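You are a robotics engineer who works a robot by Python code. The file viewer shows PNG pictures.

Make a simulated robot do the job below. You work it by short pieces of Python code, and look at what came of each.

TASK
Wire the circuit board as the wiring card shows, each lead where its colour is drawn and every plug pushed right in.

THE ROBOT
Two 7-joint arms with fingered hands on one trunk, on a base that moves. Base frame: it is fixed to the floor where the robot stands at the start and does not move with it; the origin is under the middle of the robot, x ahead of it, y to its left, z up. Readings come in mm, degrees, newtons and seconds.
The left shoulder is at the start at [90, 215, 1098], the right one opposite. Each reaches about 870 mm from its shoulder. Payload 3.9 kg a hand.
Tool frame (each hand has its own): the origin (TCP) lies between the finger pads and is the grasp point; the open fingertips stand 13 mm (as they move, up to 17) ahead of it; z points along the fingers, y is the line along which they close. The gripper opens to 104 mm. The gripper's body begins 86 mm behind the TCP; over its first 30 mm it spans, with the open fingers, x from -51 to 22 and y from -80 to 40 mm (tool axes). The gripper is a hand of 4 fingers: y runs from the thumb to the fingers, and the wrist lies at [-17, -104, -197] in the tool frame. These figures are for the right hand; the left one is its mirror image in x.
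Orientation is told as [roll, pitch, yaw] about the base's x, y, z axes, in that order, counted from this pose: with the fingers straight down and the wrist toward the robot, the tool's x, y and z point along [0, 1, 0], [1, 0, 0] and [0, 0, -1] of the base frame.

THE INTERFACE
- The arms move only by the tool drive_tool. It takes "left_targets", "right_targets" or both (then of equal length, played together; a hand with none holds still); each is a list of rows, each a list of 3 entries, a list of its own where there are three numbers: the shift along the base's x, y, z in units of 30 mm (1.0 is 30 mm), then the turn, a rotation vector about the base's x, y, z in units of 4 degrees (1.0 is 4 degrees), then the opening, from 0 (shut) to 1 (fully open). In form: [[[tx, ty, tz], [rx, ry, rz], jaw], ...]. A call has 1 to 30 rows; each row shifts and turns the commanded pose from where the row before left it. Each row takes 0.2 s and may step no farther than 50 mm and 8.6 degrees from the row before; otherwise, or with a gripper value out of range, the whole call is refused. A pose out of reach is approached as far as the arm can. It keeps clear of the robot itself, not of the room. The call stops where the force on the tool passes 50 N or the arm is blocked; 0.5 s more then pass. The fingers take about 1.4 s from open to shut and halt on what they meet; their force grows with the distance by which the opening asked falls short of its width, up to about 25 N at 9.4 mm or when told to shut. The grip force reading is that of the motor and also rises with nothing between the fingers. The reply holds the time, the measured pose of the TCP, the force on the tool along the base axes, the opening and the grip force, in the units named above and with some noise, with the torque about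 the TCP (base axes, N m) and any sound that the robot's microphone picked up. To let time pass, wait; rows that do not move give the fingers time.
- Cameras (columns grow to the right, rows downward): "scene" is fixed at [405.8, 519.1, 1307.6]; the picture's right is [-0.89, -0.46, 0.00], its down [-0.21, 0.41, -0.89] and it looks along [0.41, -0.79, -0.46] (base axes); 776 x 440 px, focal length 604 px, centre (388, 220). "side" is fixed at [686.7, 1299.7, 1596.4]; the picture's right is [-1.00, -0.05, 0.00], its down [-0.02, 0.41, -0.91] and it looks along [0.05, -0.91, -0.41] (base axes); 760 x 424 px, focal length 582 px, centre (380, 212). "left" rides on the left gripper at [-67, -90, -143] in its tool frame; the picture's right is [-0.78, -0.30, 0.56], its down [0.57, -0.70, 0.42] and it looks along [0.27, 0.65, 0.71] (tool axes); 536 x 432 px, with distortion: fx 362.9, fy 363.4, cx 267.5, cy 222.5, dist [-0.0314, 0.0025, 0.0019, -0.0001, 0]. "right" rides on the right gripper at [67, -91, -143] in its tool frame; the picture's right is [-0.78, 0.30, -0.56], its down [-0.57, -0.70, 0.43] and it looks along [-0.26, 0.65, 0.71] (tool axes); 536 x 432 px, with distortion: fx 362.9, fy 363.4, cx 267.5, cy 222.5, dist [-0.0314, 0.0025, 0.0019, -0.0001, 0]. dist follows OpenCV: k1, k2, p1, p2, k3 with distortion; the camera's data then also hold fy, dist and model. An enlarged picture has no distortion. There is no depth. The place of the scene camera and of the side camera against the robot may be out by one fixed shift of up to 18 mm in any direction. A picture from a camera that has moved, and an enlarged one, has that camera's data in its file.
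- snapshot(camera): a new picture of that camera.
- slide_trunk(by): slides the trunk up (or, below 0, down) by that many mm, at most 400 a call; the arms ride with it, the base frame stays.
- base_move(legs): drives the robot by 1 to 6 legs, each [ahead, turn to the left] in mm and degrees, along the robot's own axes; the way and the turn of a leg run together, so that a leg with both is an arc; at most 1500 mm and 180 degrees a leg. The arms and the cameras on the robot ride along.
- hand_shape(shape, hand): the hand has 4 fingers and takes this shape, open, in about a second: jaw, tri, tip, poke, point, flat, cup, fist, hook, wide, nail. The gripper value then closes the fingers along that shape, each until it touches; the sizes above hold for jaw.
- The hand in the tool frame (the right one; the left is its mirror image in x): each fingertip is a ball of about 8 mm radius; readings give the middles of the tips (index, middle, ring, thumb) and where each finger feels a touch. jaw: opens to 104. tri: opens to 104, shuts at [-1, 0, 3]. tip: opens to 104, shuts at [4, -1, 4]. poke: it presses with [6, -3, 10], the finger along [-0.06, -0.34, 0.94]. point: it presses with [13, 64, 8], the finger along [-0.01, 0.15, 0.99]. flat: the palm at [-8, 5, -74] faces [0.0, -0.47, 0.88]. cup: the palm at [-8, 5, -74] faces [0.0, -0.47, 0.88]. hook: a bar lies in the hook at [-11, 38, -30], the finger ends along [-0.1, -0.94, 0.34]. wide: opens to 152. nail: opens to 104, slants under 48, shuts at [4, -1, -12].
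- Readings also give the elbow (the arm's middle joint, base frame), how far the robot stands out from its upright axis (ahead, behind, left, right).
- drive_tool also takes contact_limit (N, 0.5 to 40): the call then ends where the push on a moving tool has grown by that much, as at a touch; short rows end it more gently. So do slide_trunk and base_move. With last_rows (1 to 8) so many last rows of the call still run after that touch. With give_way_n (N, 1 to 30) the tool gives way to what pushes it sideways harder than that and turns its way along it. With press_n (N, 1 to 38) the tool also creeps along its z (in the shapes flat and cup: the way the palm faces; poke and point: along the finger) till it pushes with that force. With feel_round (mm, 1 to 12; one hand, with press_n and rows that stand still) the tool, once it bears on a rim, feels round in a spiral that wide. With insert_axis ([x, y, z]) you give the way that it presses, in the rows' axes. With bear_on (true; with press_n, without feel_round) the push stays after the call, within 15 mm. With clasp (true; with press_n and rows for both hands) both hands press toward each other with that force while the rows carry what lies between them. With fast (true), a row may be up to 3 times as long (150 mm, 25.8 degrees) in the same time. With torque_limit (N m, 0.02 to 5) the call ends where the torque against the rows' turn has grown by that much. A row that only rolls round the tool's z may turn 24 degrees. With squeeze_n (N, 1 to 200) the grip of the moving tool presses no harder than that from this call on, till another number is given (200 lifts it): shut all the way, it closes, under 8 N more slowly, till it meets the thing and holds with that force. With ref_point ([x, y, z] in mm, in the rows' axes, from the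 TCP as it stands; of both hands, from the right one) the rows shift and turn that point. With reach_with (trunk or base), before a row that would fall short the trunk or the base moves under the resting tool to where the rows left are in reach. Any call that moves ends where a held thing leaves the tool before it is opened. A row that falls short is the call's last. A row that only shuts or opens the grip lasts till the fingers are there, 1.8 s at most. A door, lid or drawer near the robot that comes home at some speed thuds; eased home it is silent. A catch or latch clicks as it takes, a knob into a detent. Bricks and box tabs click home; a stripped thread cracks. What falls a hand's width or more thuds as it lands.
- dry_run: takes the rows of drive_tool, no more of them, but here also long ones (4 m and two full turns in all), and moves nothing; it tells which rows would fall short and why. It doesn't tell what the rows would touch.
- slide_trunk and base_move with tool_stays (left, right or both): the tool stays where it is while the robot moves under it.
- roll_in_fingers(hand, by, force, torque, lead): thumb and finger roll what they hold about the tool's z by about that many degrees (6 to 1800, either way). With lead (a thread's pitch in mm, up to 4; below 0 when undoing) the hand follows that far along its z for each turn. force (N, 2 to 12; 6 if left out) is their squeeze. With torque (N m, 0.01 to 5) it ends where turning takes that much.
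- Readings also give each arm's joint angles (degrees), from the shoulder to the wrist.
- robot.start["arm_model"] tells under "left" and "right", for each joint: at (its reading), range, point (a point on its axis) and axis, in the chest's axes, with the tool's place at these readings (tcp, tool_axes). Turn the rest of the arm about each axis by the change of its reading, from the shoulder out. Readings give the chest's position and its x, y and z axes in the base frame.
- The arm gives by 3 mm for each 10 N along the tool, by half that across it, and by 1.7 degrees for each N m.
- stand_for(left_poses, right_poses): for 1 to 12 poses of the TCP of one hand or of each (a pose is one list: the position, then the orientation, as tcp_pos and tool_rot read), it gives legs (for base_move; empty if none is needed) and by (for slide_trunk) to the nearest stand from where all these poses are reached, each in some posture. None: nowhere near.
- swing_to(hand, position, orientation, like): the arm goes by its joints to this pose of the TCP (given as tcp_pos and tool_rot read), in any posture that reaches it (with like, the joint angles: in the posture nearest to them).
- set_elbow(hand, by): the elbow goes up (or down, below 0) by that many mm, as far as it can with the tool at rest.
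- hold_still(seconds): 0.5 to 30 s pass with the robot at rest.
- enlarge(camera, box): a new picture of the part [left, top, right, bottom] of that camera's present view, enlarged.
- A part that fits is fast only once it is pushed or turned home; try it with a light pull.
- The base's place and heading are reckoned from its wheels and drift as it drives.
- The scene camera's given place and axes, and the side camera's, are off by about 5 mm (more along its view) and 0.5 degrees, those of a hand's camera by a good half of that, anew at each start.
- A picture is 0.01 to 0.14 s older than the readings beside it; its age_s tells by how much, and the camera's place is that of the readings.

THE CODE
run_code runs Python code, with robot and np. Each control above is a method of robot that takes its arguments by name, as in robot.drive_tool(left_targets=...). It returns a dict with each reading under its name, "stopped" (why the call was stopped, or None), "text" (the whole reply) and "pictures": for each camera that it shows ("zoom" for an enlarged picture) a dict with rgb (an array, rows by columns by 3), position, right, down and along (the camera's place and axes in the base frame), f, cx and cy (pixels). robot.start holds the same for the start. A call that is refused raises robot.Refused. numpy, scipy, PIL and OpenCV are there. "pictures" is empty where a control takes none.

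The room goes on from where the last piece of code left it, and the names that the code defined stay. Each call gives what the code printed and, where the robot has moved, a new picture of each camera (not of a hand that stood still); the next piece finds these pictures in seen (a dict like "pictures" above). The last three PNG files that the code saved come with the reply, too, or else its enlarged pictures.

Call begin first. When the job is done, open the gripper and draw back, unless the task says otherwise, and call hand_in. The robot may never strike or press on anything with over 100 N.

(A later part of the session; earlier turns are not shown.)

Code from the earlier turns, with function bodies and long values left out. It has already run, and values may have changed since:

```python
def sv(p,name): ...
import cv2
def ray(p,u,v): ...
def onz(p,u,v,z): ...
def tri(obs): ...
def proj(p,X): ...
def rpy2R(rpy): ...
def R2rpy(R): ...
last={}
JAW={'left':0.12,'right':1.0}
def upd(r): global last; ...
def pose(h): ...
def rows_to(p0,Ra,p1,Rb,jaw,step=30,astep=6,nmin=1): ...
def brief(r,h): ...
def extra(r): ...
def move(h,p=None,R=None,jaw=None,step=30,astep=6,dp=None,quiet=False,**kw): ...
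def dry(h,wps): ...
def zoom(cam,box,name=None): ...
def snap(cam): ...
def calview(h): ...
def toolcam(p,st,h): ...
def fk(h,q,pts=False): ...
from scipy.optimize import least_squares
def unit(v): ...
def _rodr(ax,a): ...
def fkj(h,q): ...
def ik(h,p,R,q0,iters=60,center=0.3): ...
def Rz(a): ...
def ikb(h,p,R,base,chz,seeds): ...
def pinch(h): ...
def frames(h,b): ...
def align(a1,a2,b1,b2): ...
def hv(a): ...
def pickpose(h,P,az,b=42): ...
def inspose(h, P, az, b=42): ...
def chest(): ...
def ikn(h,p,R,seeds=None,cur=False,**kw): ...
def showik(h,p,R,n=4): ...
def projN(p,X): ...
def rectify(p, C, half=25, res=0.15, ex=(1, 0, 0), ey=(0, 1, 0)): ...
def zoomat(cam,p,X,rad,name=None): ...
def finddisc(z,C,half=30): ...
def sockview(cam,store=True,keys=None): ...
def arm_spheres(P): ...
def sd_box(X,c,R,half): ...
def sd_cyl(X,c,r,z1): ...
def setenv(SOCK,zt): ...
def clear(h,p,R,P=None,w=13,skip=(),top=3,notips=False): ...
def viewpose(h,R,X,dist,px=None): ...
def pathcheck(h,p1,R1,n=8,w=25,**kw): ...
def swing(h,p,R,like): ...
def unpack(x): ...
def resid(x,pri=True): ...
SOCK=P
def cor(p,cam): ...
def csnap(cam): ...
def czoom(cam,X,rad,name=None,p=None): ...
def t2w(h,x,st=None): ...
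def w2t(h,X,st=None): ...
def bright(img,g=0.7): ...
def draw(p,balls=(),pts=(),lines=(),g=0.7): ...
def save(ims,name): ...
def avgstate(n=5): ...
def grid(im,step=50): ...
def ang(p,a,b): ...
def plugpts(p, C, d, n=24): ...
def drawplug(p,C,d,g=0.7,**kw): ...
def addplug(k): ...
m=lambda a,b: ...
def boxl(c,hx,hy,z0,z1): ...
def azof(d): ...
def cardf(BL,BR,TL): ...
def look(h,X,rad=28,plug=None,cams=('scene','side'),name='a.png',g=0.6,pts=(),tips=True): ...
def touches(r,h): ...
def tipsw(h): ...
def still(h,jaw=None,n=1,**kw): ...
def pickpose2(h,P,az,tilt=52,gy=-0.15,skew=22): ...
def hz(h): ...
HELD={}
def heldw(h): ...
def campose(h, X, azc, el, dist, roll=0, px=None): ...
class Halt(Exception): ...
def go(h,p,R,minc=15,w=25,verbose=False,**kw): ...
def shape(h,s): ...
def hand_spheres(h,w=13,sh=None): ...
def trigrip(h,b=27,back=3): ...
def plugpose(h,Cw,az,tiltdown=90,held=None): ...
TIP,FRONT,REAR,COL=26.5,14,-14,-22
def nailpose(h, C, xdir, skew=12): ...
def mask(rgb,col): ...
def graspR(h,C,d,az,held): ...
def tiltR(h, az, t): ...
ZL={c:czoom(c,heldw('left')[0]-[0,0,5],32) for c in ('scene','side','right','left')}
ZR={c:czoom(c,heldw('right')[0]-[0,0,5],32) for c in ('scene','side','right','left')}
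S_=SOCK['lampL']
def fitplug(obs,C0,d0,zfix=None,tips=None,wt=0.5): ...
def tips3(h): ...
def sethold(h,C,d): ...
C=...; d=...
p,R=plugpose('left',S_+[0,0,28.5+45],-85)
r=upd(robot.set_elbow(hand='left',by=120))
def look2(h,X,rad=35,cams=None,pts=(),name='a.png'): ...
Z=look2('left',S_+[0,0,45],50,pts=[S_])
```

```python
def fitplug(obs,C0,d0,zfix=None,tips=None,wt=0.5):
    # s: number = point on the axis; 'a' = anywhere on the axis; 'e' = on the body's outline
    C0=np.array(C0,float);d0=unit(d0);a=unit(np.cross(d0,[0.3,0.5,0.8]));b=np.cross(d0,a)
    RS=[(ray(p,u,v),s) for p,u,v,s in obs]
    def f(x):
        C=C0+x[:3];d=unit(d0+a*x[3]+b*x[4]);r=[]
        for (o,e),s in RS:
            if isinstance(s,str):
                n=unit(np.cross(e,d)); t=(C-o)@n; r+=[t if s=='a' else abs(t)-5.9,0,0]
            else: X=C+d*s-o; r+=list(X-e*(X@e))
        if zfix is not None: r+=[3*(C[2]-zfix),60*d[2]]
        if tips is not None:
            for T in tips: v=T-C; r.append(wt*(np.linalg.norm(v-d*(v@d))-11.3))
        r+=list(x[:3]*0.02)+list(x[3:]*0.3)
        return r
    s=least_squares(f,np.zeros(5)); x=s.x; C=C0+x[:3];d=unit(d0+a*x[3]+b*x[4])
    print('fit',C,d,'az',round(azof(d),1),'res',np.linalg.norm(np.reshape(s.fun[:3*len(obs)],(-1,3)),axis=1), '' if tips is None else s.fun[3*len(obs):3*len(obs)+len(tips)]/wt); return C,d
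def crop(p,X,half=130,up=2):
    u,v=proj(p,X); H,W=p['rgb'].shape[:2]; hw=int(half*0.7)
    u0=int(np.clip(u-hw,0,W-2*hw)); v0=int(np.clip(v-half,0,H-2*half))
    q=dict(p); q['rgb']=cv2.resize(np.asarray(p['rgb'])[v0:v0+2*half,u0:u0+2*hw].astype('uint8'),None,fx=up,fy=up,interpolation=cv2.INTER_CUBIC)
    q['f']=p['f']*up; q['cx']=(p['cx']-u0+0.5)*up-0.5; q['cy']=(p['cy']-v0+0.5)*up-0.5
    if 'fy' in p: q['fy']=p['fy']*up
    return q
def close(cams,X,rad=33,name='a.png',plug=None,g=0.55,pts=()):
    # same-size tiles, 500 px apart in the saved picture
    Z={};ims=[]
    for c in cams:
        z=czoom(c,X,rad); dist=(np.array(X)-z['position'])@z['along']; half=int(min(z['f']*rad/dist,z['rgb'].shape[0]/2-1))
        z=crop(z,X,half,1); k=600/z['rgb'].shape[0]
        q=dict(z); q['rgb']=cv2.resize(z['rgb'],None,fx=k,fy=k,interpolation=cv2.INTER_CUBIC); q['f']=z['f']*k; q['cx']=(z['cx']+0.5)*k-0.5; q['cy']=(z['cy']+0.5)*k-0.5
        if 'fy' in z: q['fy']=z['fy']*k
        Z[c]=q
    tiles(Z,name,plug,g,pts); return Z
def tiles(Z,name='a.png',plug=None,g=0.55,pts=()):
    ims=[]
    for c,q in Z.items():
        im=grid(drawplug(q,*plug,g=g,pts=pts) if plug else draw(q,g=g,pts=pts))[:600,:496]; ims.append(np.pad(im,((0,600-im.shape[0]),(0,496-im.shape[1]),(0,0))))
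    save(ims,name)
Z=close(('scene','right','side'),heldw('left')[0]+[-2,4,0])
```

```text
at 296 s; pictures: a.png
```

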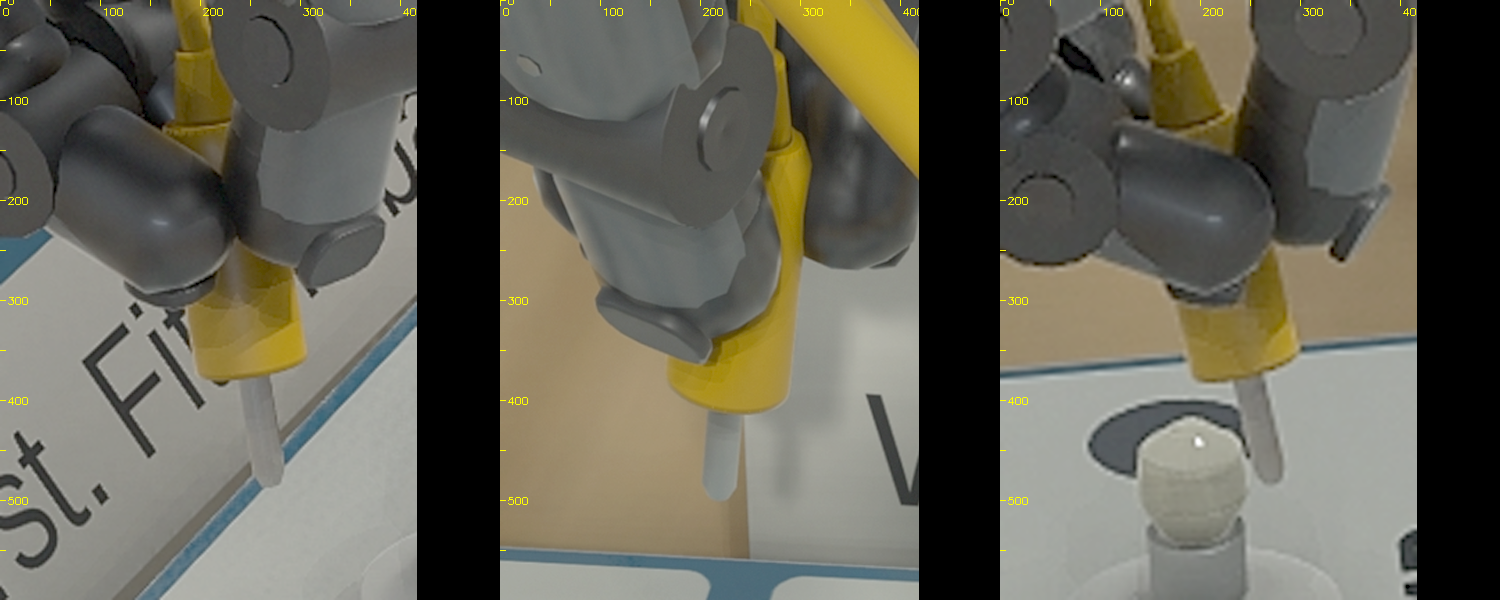

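```python
s_,r_,d_=Z['scene'],Z['right'],Z['side']
C,d=fitplug([(s_,268,471,TIP),(s_,251,360,FRONT),(s_,199,48,COL),(r_,220,484,TIP),(r_,229,380,FRONT),(r_,310,165,'e'),(r_,289,380,'e'),(d_,269,468,TIP),(d_,246,360,FRONT),(d_,171,50,COL)],*heldw('left'))
sethold('left',C,d)
p,R=plugpose('left',S_+[0,0,14],-85); print(R2rpy(R),clear('left',p,R,w=10))
p,R=plugpose('left',S_+[0,0,28.5+20],-85); go('left',p,R,step=8,astep=3,w=8,verbose=True)
p,R=plugpose('left',S_+[0,0,28.5+6],-85); go('left',p,R,step=5,w=8,minc=5); move('left',p,R)
Z=close(('scene','right','side'),S_+[0,0,28],36,plug=heldw('left'),pts=[S_])
```

```text
fit [980.82 -74.26 870.1 ] [-0.2   0.17 -0.97] az 140.1 res [0.03 0.29 0.21 0.05 0.15 0.04 0.08 0.1  0.14 0.22] 
held left (array([0.94, 2.83, 8.57]), array([ 0.16, -0.07,  0.98]))
[-9.04 -4.17  5.66] [(10.2, 'board', 'mid'), (23.9, 'lamp', 'index'), (40.1, 'table', 'mid')]
path ((36.0, 'lamp', 'index'), 28, array([  87.,   18., -100.,   52., -111.,   35., -111.])) | every row is in reach
   > left_touch: [[-3.9, 8.5, 3.3], [6.2, 2.1, 3.5], -, [1.2, -0.8, 2.8]]
   > right_touch: [[3.1, 3.4, 5.1], [-6.5, 6.3, 4.8], -, [0.2, -2.3, 3.1]]
   > left joints allow a turn about the tool's z of: [10.0, -50.0]
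left t 299.5 pos [980.4, -74.0, 831.4] rot [-9.4, -4.1, 5.5] F [0.6, 0.5, 0.3] w 0.1 ff 11.7 stop None
at 300 s; pictures: scene, left, side, a.png
```

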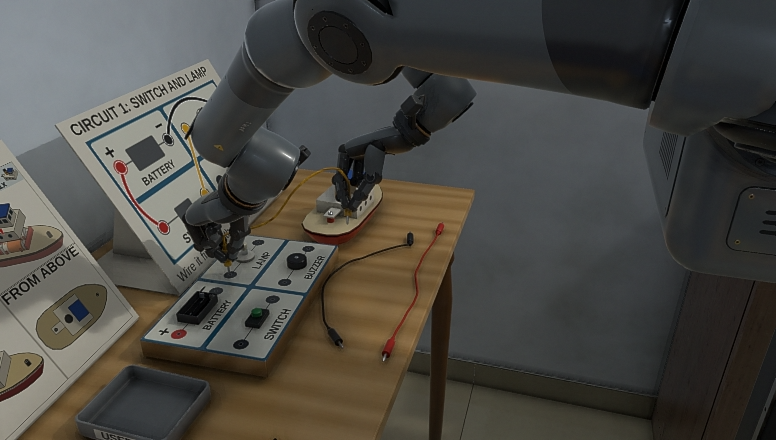

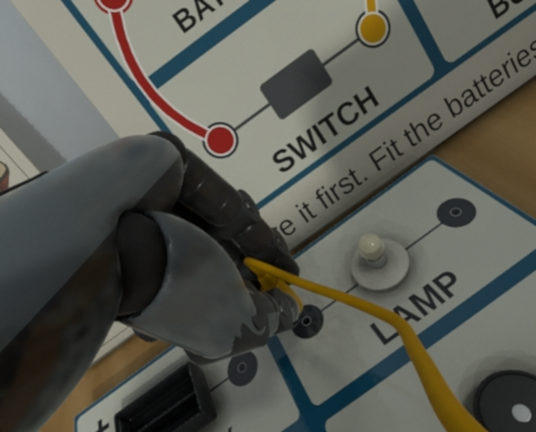

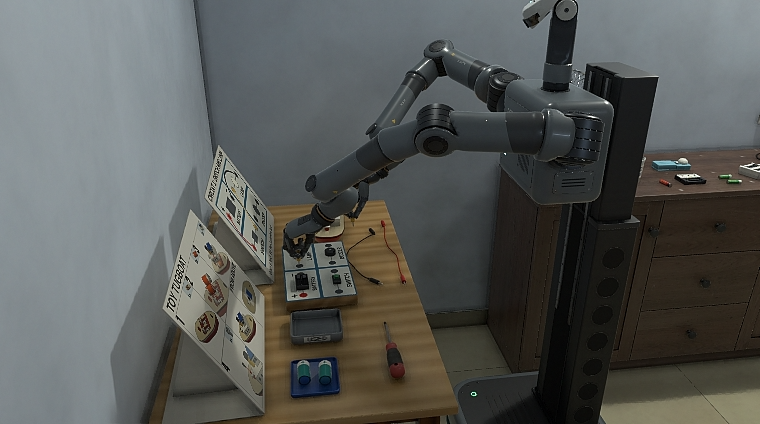

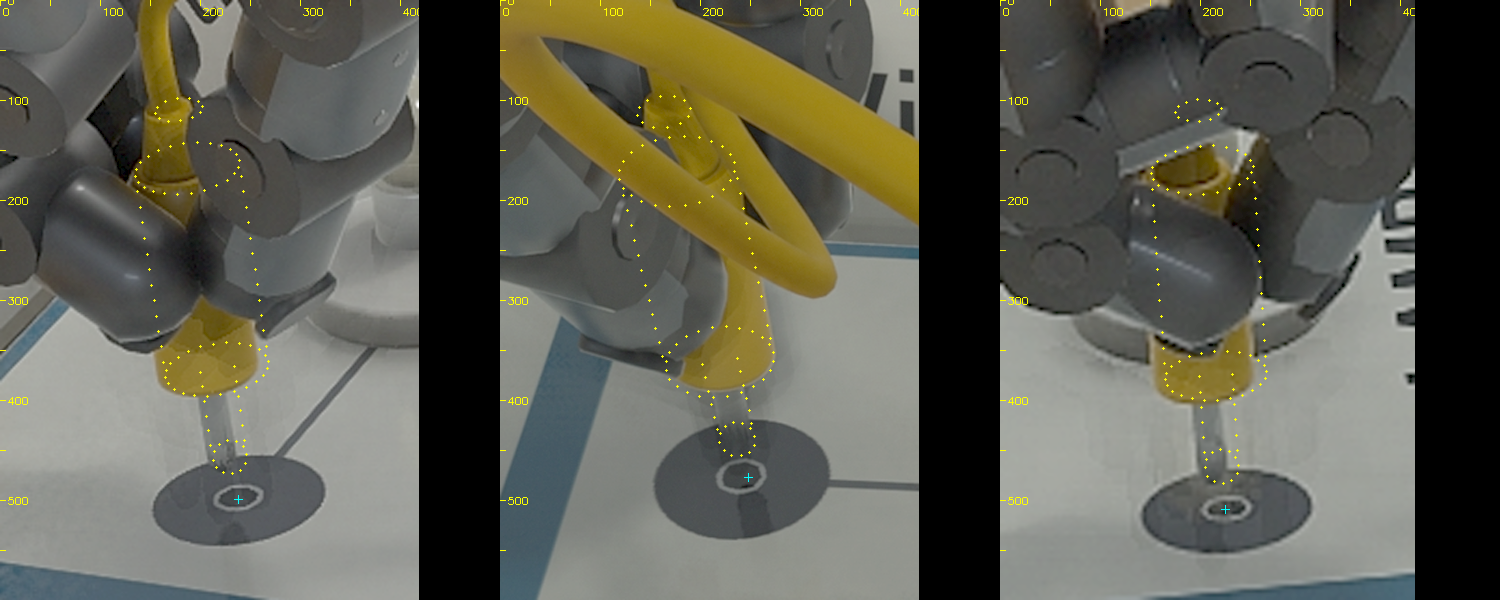

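```python
def reg(q,S,u,v):
    q=dict(q); a=proj(q,S); q['cx']+=u-a[0]; q['cy']+=v-a[1]; return q
s_,r_,d_=reg(Z['scene'],S_,238,498),reg(Z['right'],S_,241,476),reg(Z['side'],S_,226,508)
C,d=fitplug([(s_,220,458,TIP),(s_,207,370,FRONT),(s_,167,110,COL),(r_,234,438,TIP),(r_,226,356,FRONT),(d_,212,466,TIP),(d_,204,378,FRONT),(d_,190,172,REAR)],*heldw('left'))
sethold('left',C,d); print('tip',C+d*28.5-S_)
def tipw(h): C,d=heldw(h); return C+d*28.5
def settle(h,p,R,n=3,tol=0.35):
    for i in range(n):
        e=np.array(p)-pose(h)[0]
        if np.linalg.norm(e)<tol: break
        r=move(h,pose(h)[0]+e*(1 if i==0 else 0.7),R,quiet=True,contact_limit=3)
        if r['stopped']: extra(r); break
    print('settled',np.array(p)-pose(h)[0])
p,R=plugpose('left',S_+[0,0,28.5+2.5],-85); settle('left',p,R)
def push(h,dz,lim,step=1.0):
    n=int(np.ceil(abs(dz)/step)); r=upd(robot.drive_tool(**{h+'_targets':[[[0,0,-dz/n/30],[0,0,0],float(JAW[h])]]*n},contact_limit=lim))
    print('tip',(tipw(h)-S_).round(1),'F',r[h+'_ft_force'],'ff',r[h+'_finger_force'],'|',r['stopped']); 
    for l in r['text'].split('\n'):
        if 'sound' in l or 'click' in l or 'hear' in l or 'thud' in l: print('   >',l)
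    return r
for i in range(4):
    r=push('left',2.5,3)
    if r['stopped']: break
Z=close(('scene','right','side'),S_+[0,0,22],36,plug=heldw('left'),pts=[S_])
```

```text
fit [985.51 -74.39 822.36] [-0.01 -0.   -1.  ] az -156.9 res [0.3  0.22 0.17 0.54 0.59 0.36 0.01 0.26] 
held left (array([0.67, 4.39, 9.4 ]), array([ 0.16, -0.08,  0.98]))
tip [1.36 0.23 3.56]
settled [0.91 0.26 1.18]
tip [ 0.7  1.  -0.5] F [0.0, -0.3, 0.1] ff 11.7 | None
tip [ 0.4  0.  -1.7] F [0.5, 0.8, 0.3] ff 11.8 | None
tip [-1.6 -0.1 -4.4] F [0.2, -0.5, 1.8] ff 12.6 | None
tip [ 0.7  0.8 -6.9] F [-0.1, -0.4, 1.6] ff 12.0 | None
at 307 s; pictures: scene, left, side, a.png
```

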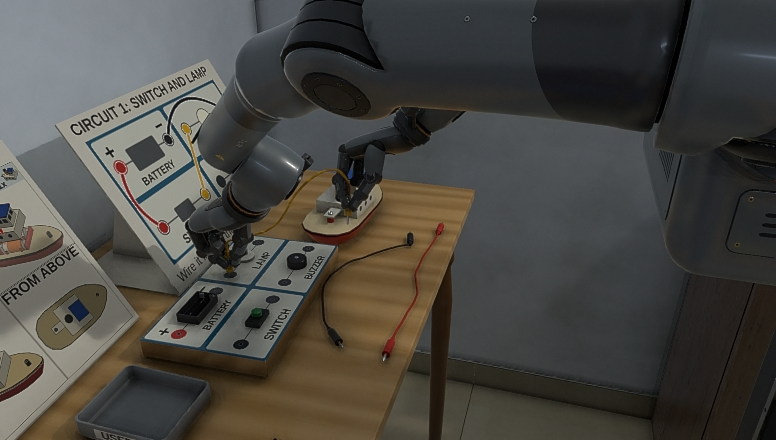

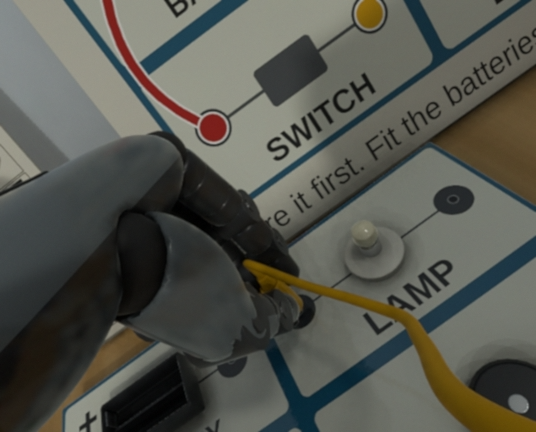

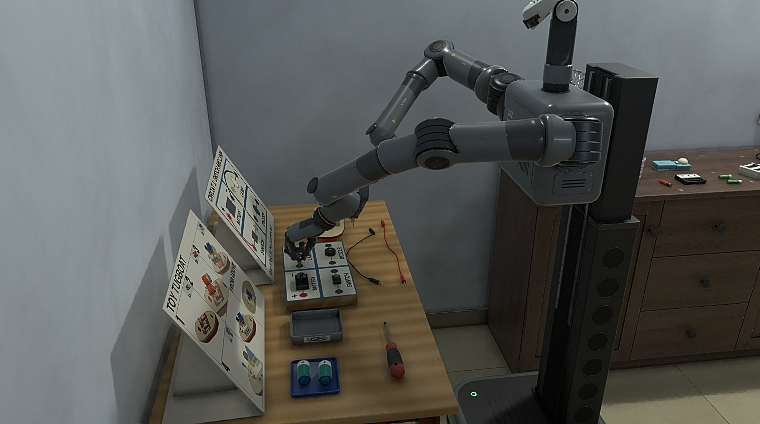

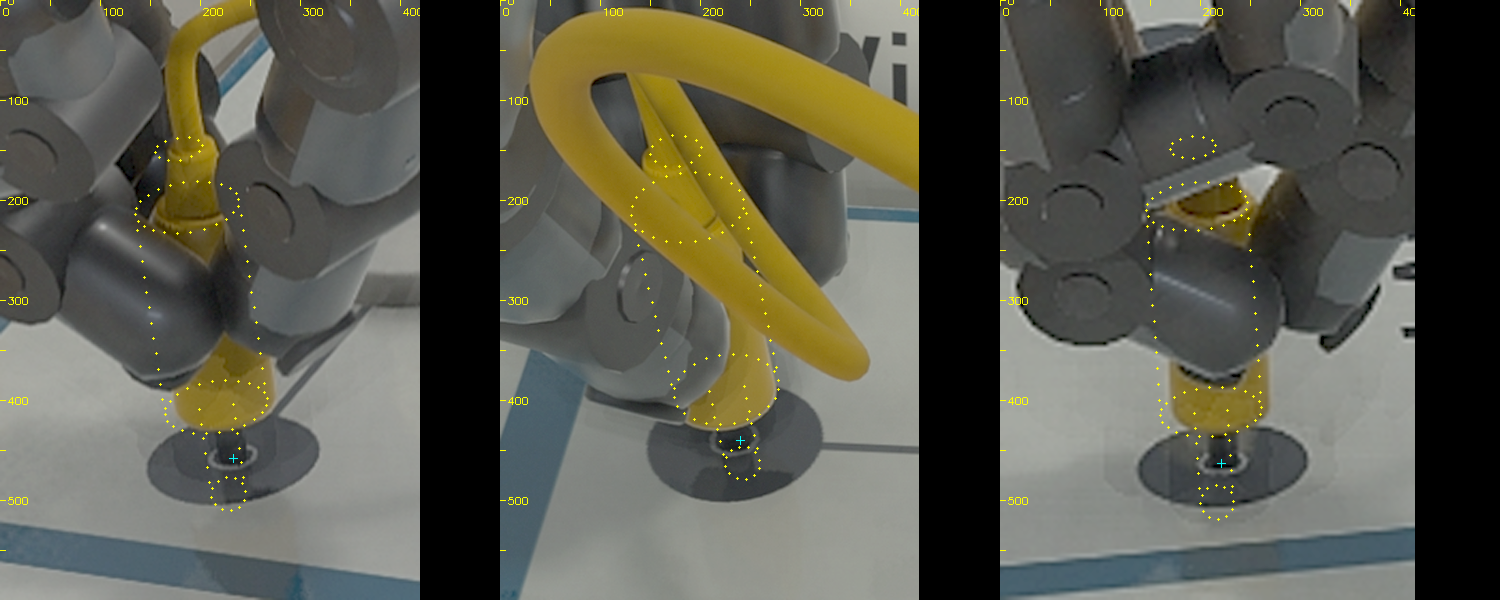

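```python
for i in range(5):
    r=push('left',2.5,6); still('left',None,3)
    if r['stopped']: break
print(tipw('left')-S_)
Z=close(('scene','right','side'),S_+[0,0,16],30,plug=None,pts=[S_])
```

```text
tip [-0.6 -0.7 -8.3] F [-0.1, 0.6, 2.8] ff 11.8 | None
left t 311.1 pos [978.0, -75.1, 819.5] F [0.76, 0.31, 2.72] w 1.2 ff 12.3 touch [[-3.7, 7.6, 3.6], [5.8, 2.2, 2.1], None, [1.2, -2.3, 2.3]] stop None
tip [-0.3  0.3 -8.8] F [1.2, 0.3, 3.8] ff 12.9 | None
left t 312.9 pos [978.4, -74.0, 818.9] F [0.39, 0.22, 4.72] w 1.6 ff 12.2 touch [[-3.2, 7.9, 4.7], [6.4, 2.1, 4.2], None, [1.1, -1.0, 2.1]] stop None
tip [ 0.1  0.8 -9.8] F [1.4, 0.3, 7.5] ff 11.2 | None
left t 314.9 pos [978.7, -73.6, 818.0] F [0.22, 0.25, 7.22] w 1.5 ff 11.8 touch [[-4.1, 7.7, 3.8], [6.0, 2.1, 4.1], None, [-0.3, -2.8, 1.6]] stop None
tip [ -0.3  -0.1 -13.9] F [0.2, -0.6, 6.1] ff 12.1 | None
left t 316.7 pos [978.7, -74.4, 813.7] F [0.69, -0.01, 5.94] w 1.5 ff 12.0 touch [[-4.5, 8.3, 3.9], [6.2, 1.8, 3.3], None, [0.2, -2.0, 1.7]] stop None
tip [  0.8  -0.  -15.1] F [1.1, 0.1, 6.7] ff 11.7 | None
left t 318.5 pos [979.5, -74.3, 812.8] F [0.83, -0.17, 7.06] w 0.6 ff 11.9 touch [[-3.2, 7.2, 3.6], [6.1, 1.6, 3.4], None, [0.2, -1.6, 3.1]] stop None
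[  0.92   0.09 -14.98]
at 319 s; pictures: scene, left, side, a.png
```

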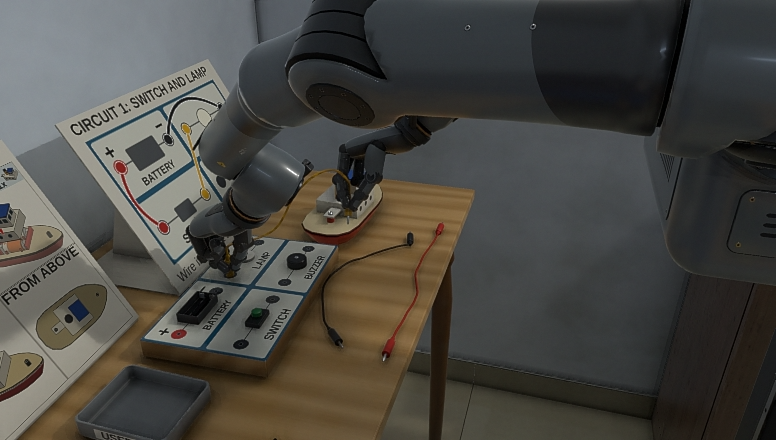

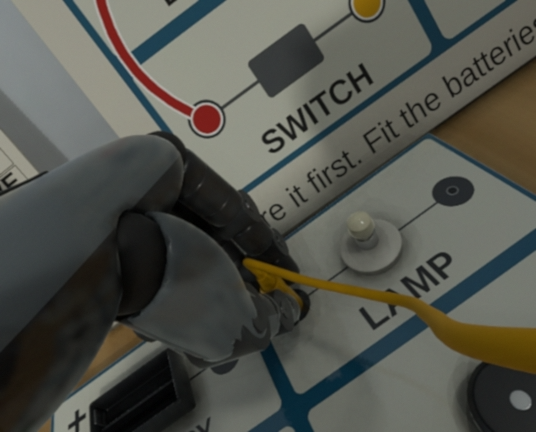

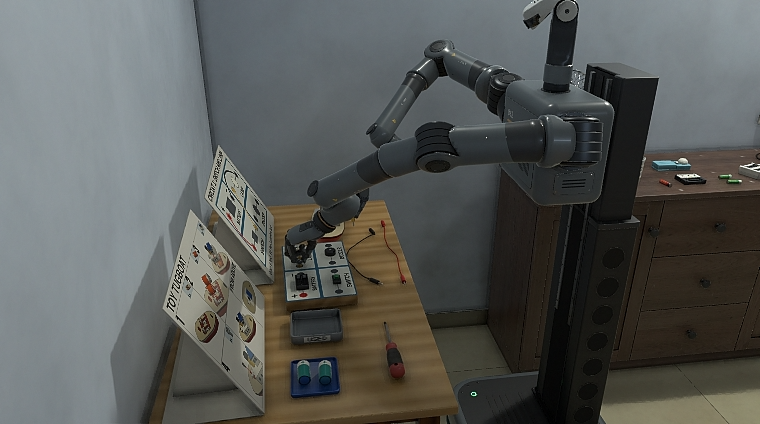

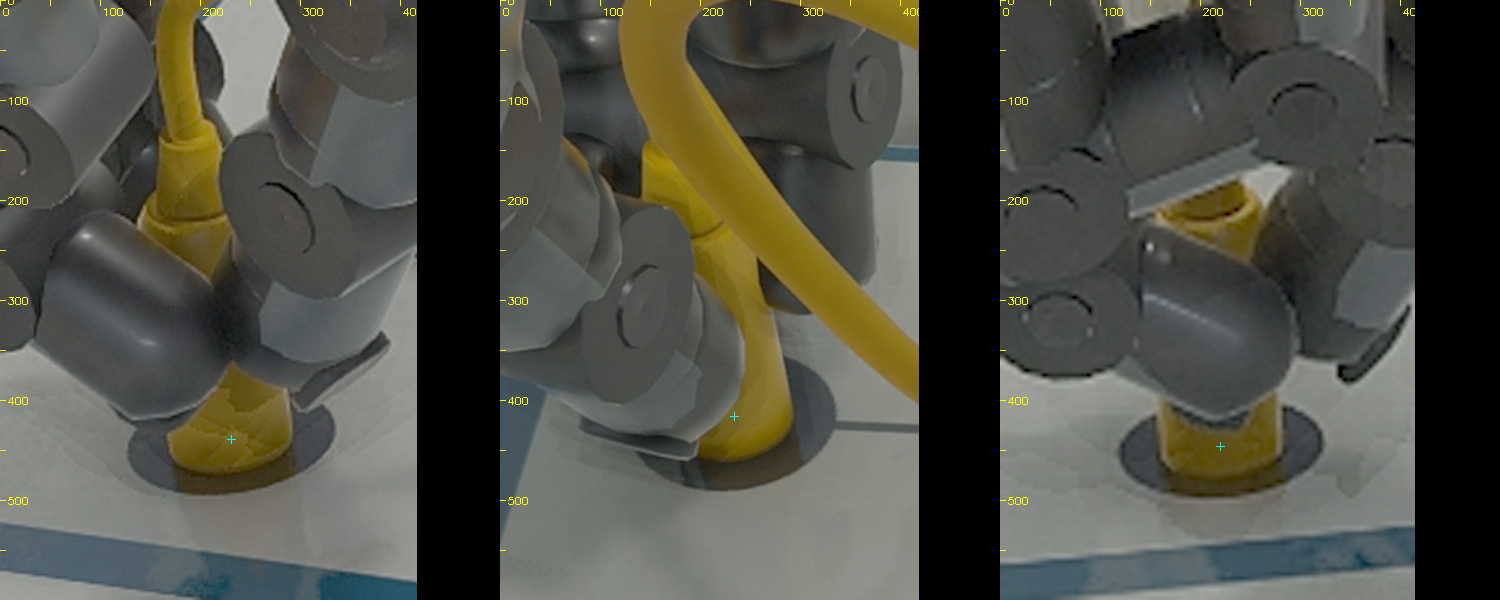

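```python
for i in range(3):
    r=push('left',1.2,6,0.6); r=still('left',None,3)
    if r['left_mean force'][2]>11: break
flush=(S_+[0,0,14],np.array([0,0,-1.]))
Z=close(('scene','side'),S_+[0,0,12],22,plug=flush,pts=[S_])
```

```text
tip [  1.2  -0.1 -15.4] F [0.5, -1.4, 8.7] ff 12.1 | None
left t 323.8 pos [979.8, -74.4, 812.4] F [0.04, -0.95, 8.87] w 1.6 ff 11.7 touch [[-3.6, 7.7, 4.0], [5.2, 2.6, 1.4], None, [-0.5, -2.4, 3.5]] stop None
tip [  1.1  -0.2 -15.6] F [-1.1, 0.6, 11.0] ff 12.4 | None
left t 325.4 pos [979.5, -74.5, 812.2] F [-0.04, -0.22, 10.72] w 1.6 ff 12.1 touch [[-4.5, 7.1, 4.3], [6.6, 1.7, 4.0], None, [1.0, -1.5, 2.2]] stop None
tip [  1.2  -0.2 -16.2] F [-0.8, 1.3, 12.6] ff 12.7 | None
left t 327.0 pos [979.6, -74.6, 811.6] F [-0.65, 0.79, 13.48] w 1.7 ff 11.8 touch [[-3.9, 6.7, 5.0], [6.2, 1.2, 3.7], None, [1.1, -2.6, 2.9]] stop None
at 328 s; pictures: scene, side, a.png
```

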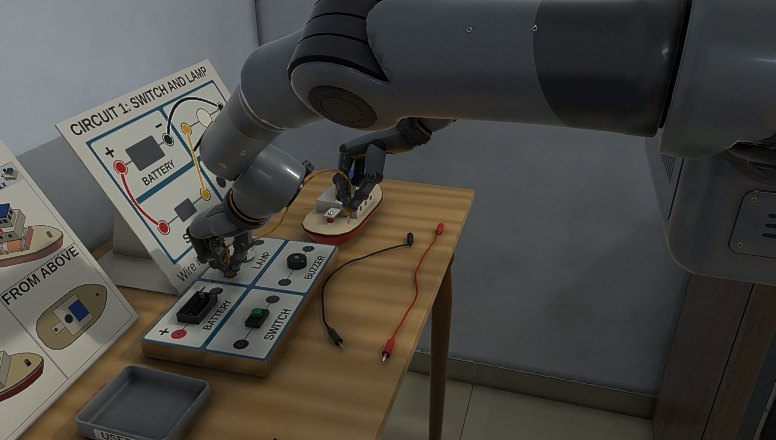

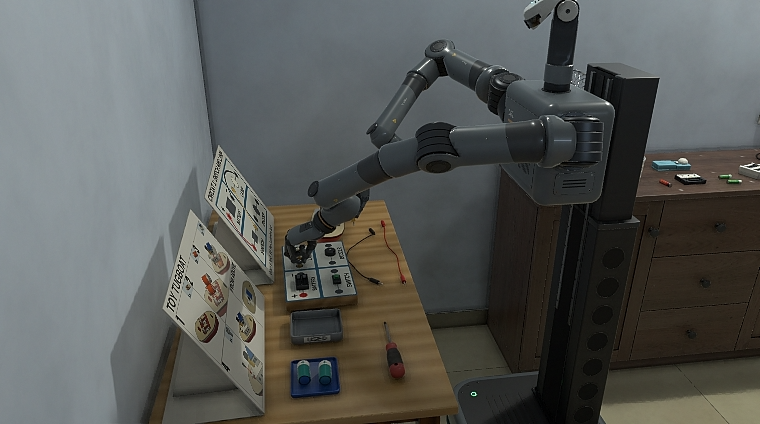

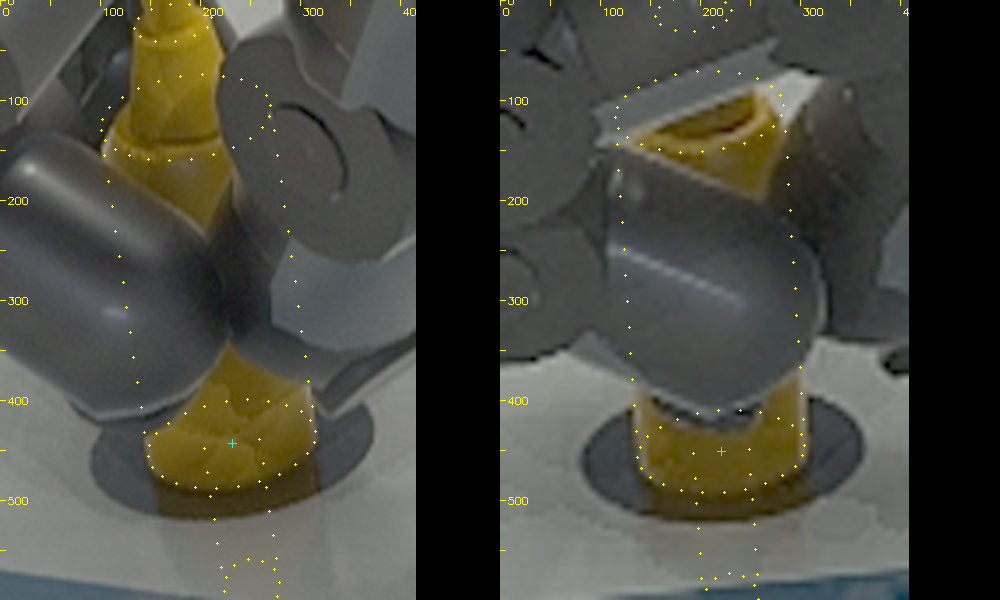

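```python
def unload(h):
    for i in range(6):
        r=still(h,None,3); fz=r[h+'_mean force'][2]
        if fz<2.5: break
        dz=min(3,(fz-1.5)*0.33); upd(robot.drive_tool(**{h+'_targets':[[[0,0,dz/2/30],[0,0,0],float(JAW[h])]]*2}))
unload('left')
still('left',0.27,3)
p0,Ra=pose('left')
go('left',p0+[0,0,28],Ra,step=6,minc=0,contact_limit=4)
go('left',p0+[-5,70,65],Ra,step=10,minc=5,contact_limit=4)
addplug('lampL')
S_=SOCK['swR']
for az in (45,60,75,90,105):
    p,R=plugpose('right',S_+[0,0,14],az); o=ikn('right',p,R,cur=True); print(az,R2rpy(R).round(0),clear('right',p,R,w=20,top=4),[(round(m),q.round(0),P_[3].round(0)) for m,q,P_ in o])
Z=close(('scene','right','side'),heldw('right')[0],33)
```

```text
left t 331.2 pos [979.6, -74.6, 811.6] F [-0.49, 1.04, 13.7] w 1.2 ff 12.0 touch [[-4.6, 6.6, 4.7], [6.0, 1.1, 5.3], None, [1.1, -0.8, 3.2]] stop None
left t 332.7 pos [979.4, -74.5, 812.0] F [0.3, 0.17, 7.94] w 1.2 ff 11.7 touch [[-3.9, 7.7, 3.7], [5.8, 2.2, 5.0], None, [1.8, -1.7, 2.2]] stop None
left t 334.1 pos [978.7, -74.3, 811.8] F [-0.36, -0.1, 4.63] w 1.1 ff 11.8 touch [[-3.4, 7.6, 4.3], [6.3, 2.3, 4.0], None, [-0.7, -2.8, 3.4]] stop None
left t 335.5 pos [978.6, -74.3, 811.9] F [0.0, -0.34, 3.0] w 1.1 ff 12.1 touch [[-3.2, 7.8, 4.1], [6.7, 2.2, 4.0], None, [-0.4, -1.9, 2.1]] stop None
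left t 336.9 pos [978.3, -74.3, 811.9] F [1.57, -0.38, 2.93] w 1.1 ff 12.3 touch [[-3.9, 7.8, 3.1], [6.1, 2.0, 4.0], None, [-0.5, -1.0, 3.5]] stop None
left t 338.4 pos [978.4, -74.3, 812.1] F [0.06, -0.07, 1.08] w 1.1 ff 11.7 touch [[-4.5, 8.1, 4.9], [5.0, 0.8, 4.4], None, [0.4, -2.1, 2.1]] stop None
left t 340.2 pos [977.8, -74.1, 811.4] F [-0.16, 0.2, 0.42] w 29.2 ff 0.2 touch None stop None
45 [ 10.   0. -45.] [(7.4, 'board', 'mid'), (13.0, 'sw', 'thumb'), (37.3, 'table', 'mid'), (41.1, 'buz', 'mid')] [(39, array([  90.,   27., -108.,   76., -116.,   74.,  -41.]), array([ 718., -279., 1212.]))]
60 [ 10.   0. -30.] [(7.4, 'board', 'mid'), (15.4, 'sw', 'thumb'), (37.3, 'table', 'mid'), (41.9, 'buz', 'ring')] [(40, array([  89.,   33., -107.,   83., -123.,   66.,  -50.]), array([ 720., -306., 1218.]))]
75 [ 10.   0. -15.] [(7.4, 'board', 'mid'), (18.7, 'sw', 'thumb'), (37.3, 'table', 'mid'), (41.4, 'buz', 'ring')] [(34, array([  87.,   39., -105.,   88., -130.,   59.,  -61.]), array([ 720., -338., 1216.]))]
90 [10.  0. -0.] [(7.4, 'board', 'mid'), (22.8, 'sw', 'thumb'), (37.3, 'table', 'mid'), (41.3, 'PlampL', 'mid')] [(30, array([  81.,   45.,  -99.,   91., -134.,   50.,  -77.]), array([ 714., -374., 1202.]))]
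105 [10.  0. 15.] [(7.4, 'board', 'mid'), (18.2, 'sw', 'index'), (37.3, 'table', 'mid'), (39.7, 'bat', 'index')] [(33, array([  76.,   49.,  -94.,   90., -131.,   40.,  -99.]), array([ 706., -402., 1187.]))]
at 345 s; pictures: scene, left, side, a.png
```

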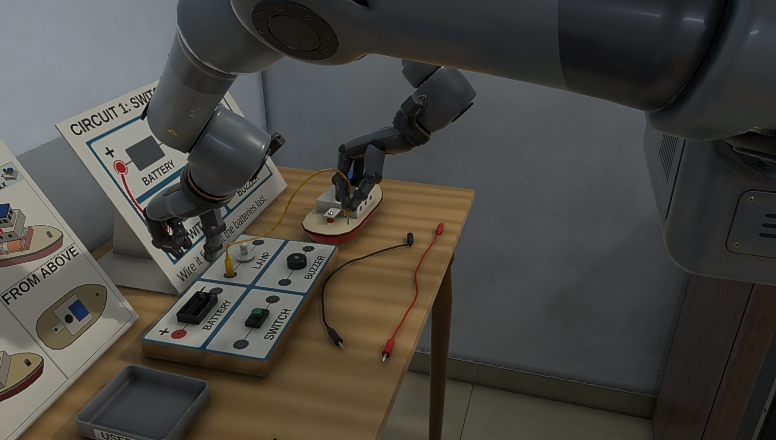

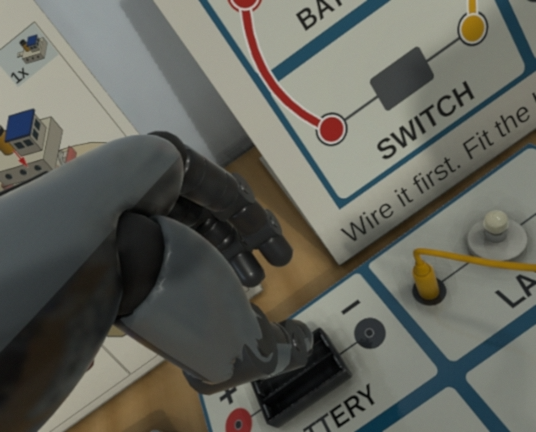

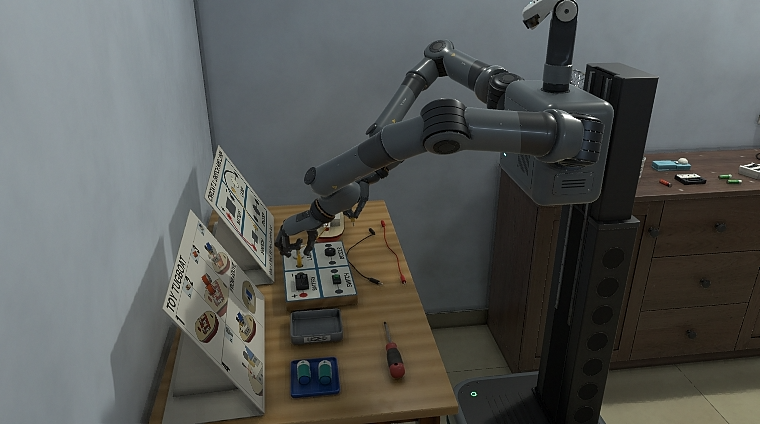

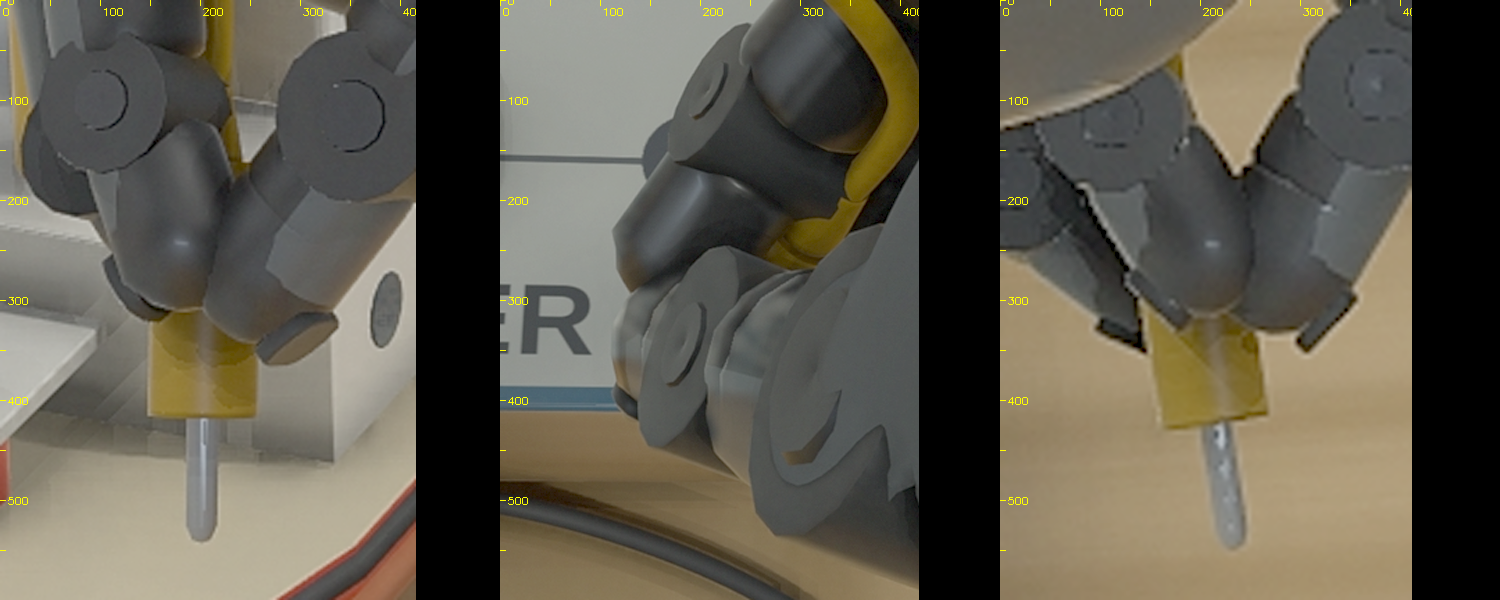

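```python
s_,r_,d_=Z['scene'],Z['right'],Z['side']
C,d=fitplug([(s_,202,526,TIP),(s_,203,414,FRONT),(d_,231,533,TIP),(d_,215,420,FRONT),(r_,352,199,COL)],*heldw('right'),tips=tips3('right'),wt=0.3); sethold('right',C,d)
go('left',np.array([900,95,900.]),tiltR('left',-95,25),step=15,verbose=True)
r=upd(robot.set_elbow(hand='left',by=150)); print(r['left_elbow'])
AZ=85
p,R=plugpose('right',S_+[0,0,28.5+45],AZ); go('right',p*[1,1,0]+[-10,-50,885],R,step=10,astep=3,w=8,verbose=True)
p,R=plugpose('right',S_+[0,0,28.5+14],AZ); go('right',p,R,step=8,astep=3,w=8,verbose=True)
Z=close(('scene','left','side'),S_+[0,0,30],40,plug=None,pts=[S_])
```

```text
fit [ 850.31 -215.84  878.03] [-0.14  0.41 -0.9 ] az 108.6 res [0.31 0.47 0.2  0.19 0.19] [-0.93 -0.49 -0.2 ]
held right (array([-3.92,  0.72,  4.63]), array([-0.1 , -0.17,  0.98]))
path ((62.8, 'bat', 'mid'), 5, array([  59.,   57.,  -69.,   78.,  -81.,   34., -167.])) | every row is in reach
[511.8, 341.5, 1178.7]
path ((70.0, 'buz', 'mid'), 18, array([  81.,   55.,  -92.,  108., -144.,   69.,  -71.])) | every row is in reach
path ((34.3, 'sw', 'thumb'), 24, array([  92.,   37., -109.,   94., -139.,   62.,  -59.])) | every row is in reach
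at 355 s; pictures: scene, right, left, side, a.png
```

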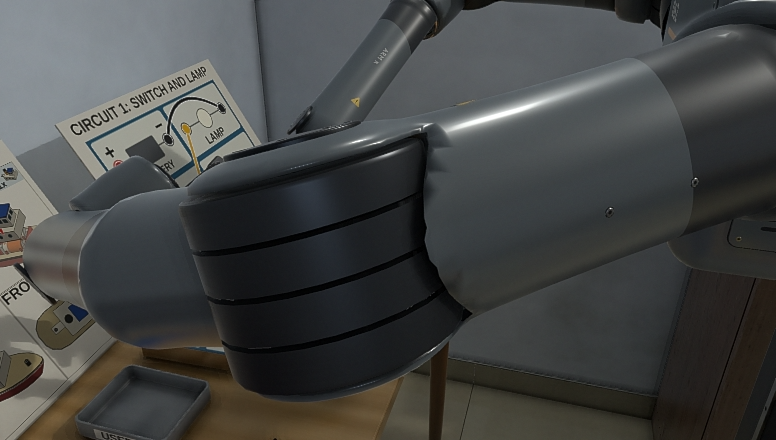

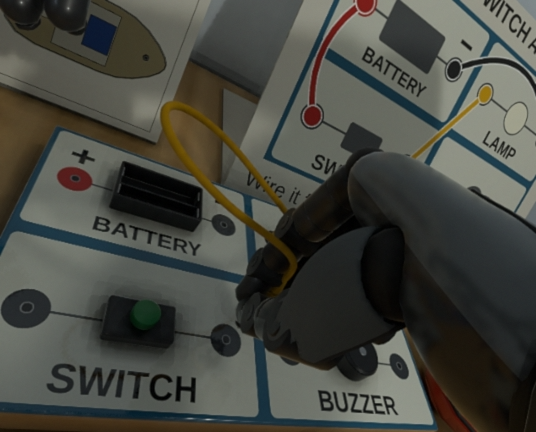

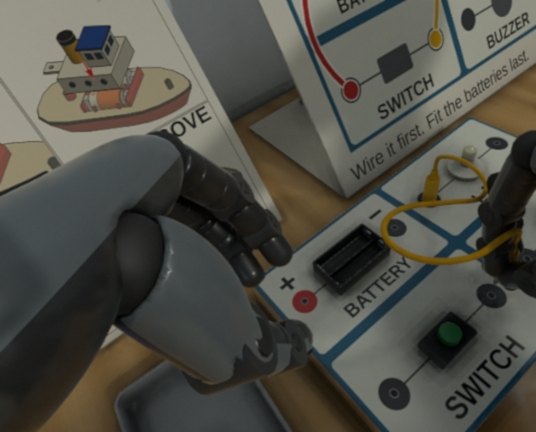

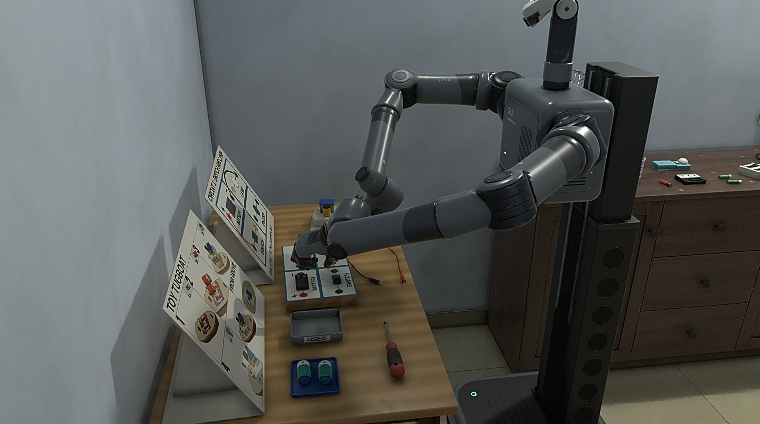

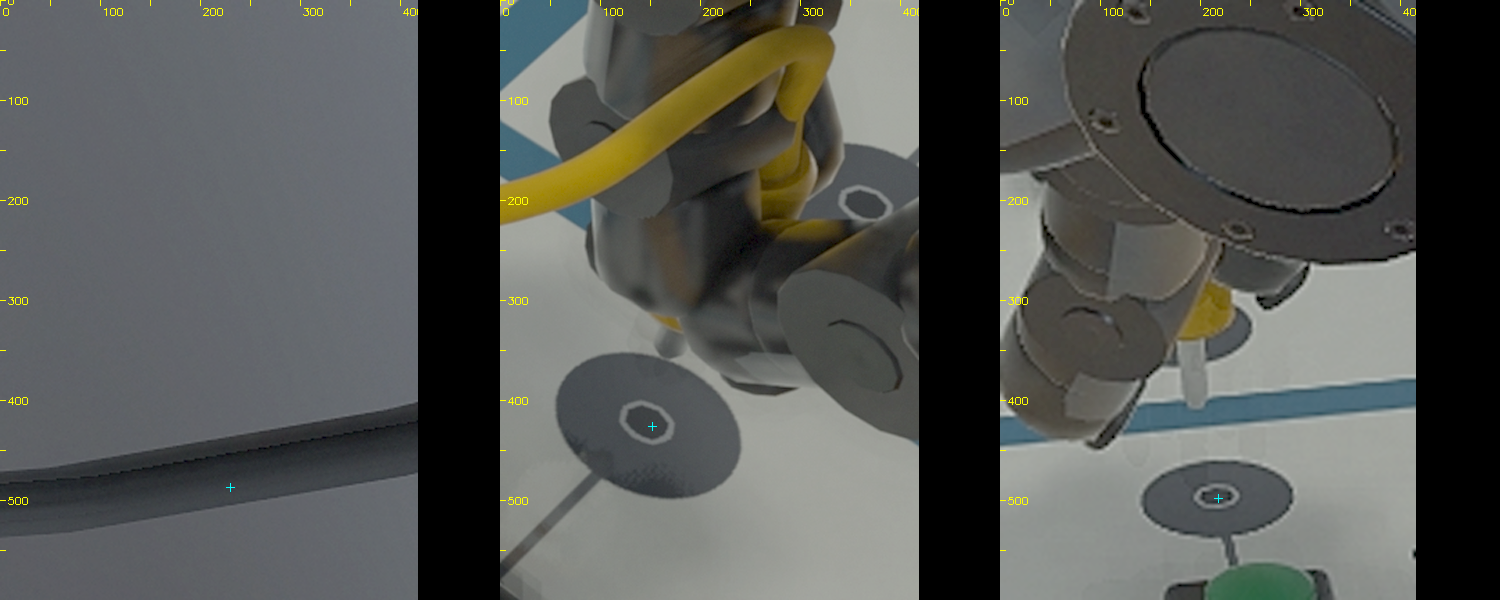

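```python
go('left',np.array([850,120,1000.]),tiltR('left',-80,8),step=20)
go('left',np.array([740,130,1060.]),tiltR('left',-70,0),step=20)
print(last['left_elbow'],last['left_joint angles'])
Z=close(('scene','left','side'),S_+[0,0,30],40,plug=None,pts=[S_])
```

```text
[422.2, 360.6, 1343.1] [108.2, 84.1, -96.7, 125.0, -105.5, 67.3, -103.6]
at 359 s; pictures: scene, left, side, a.png
```

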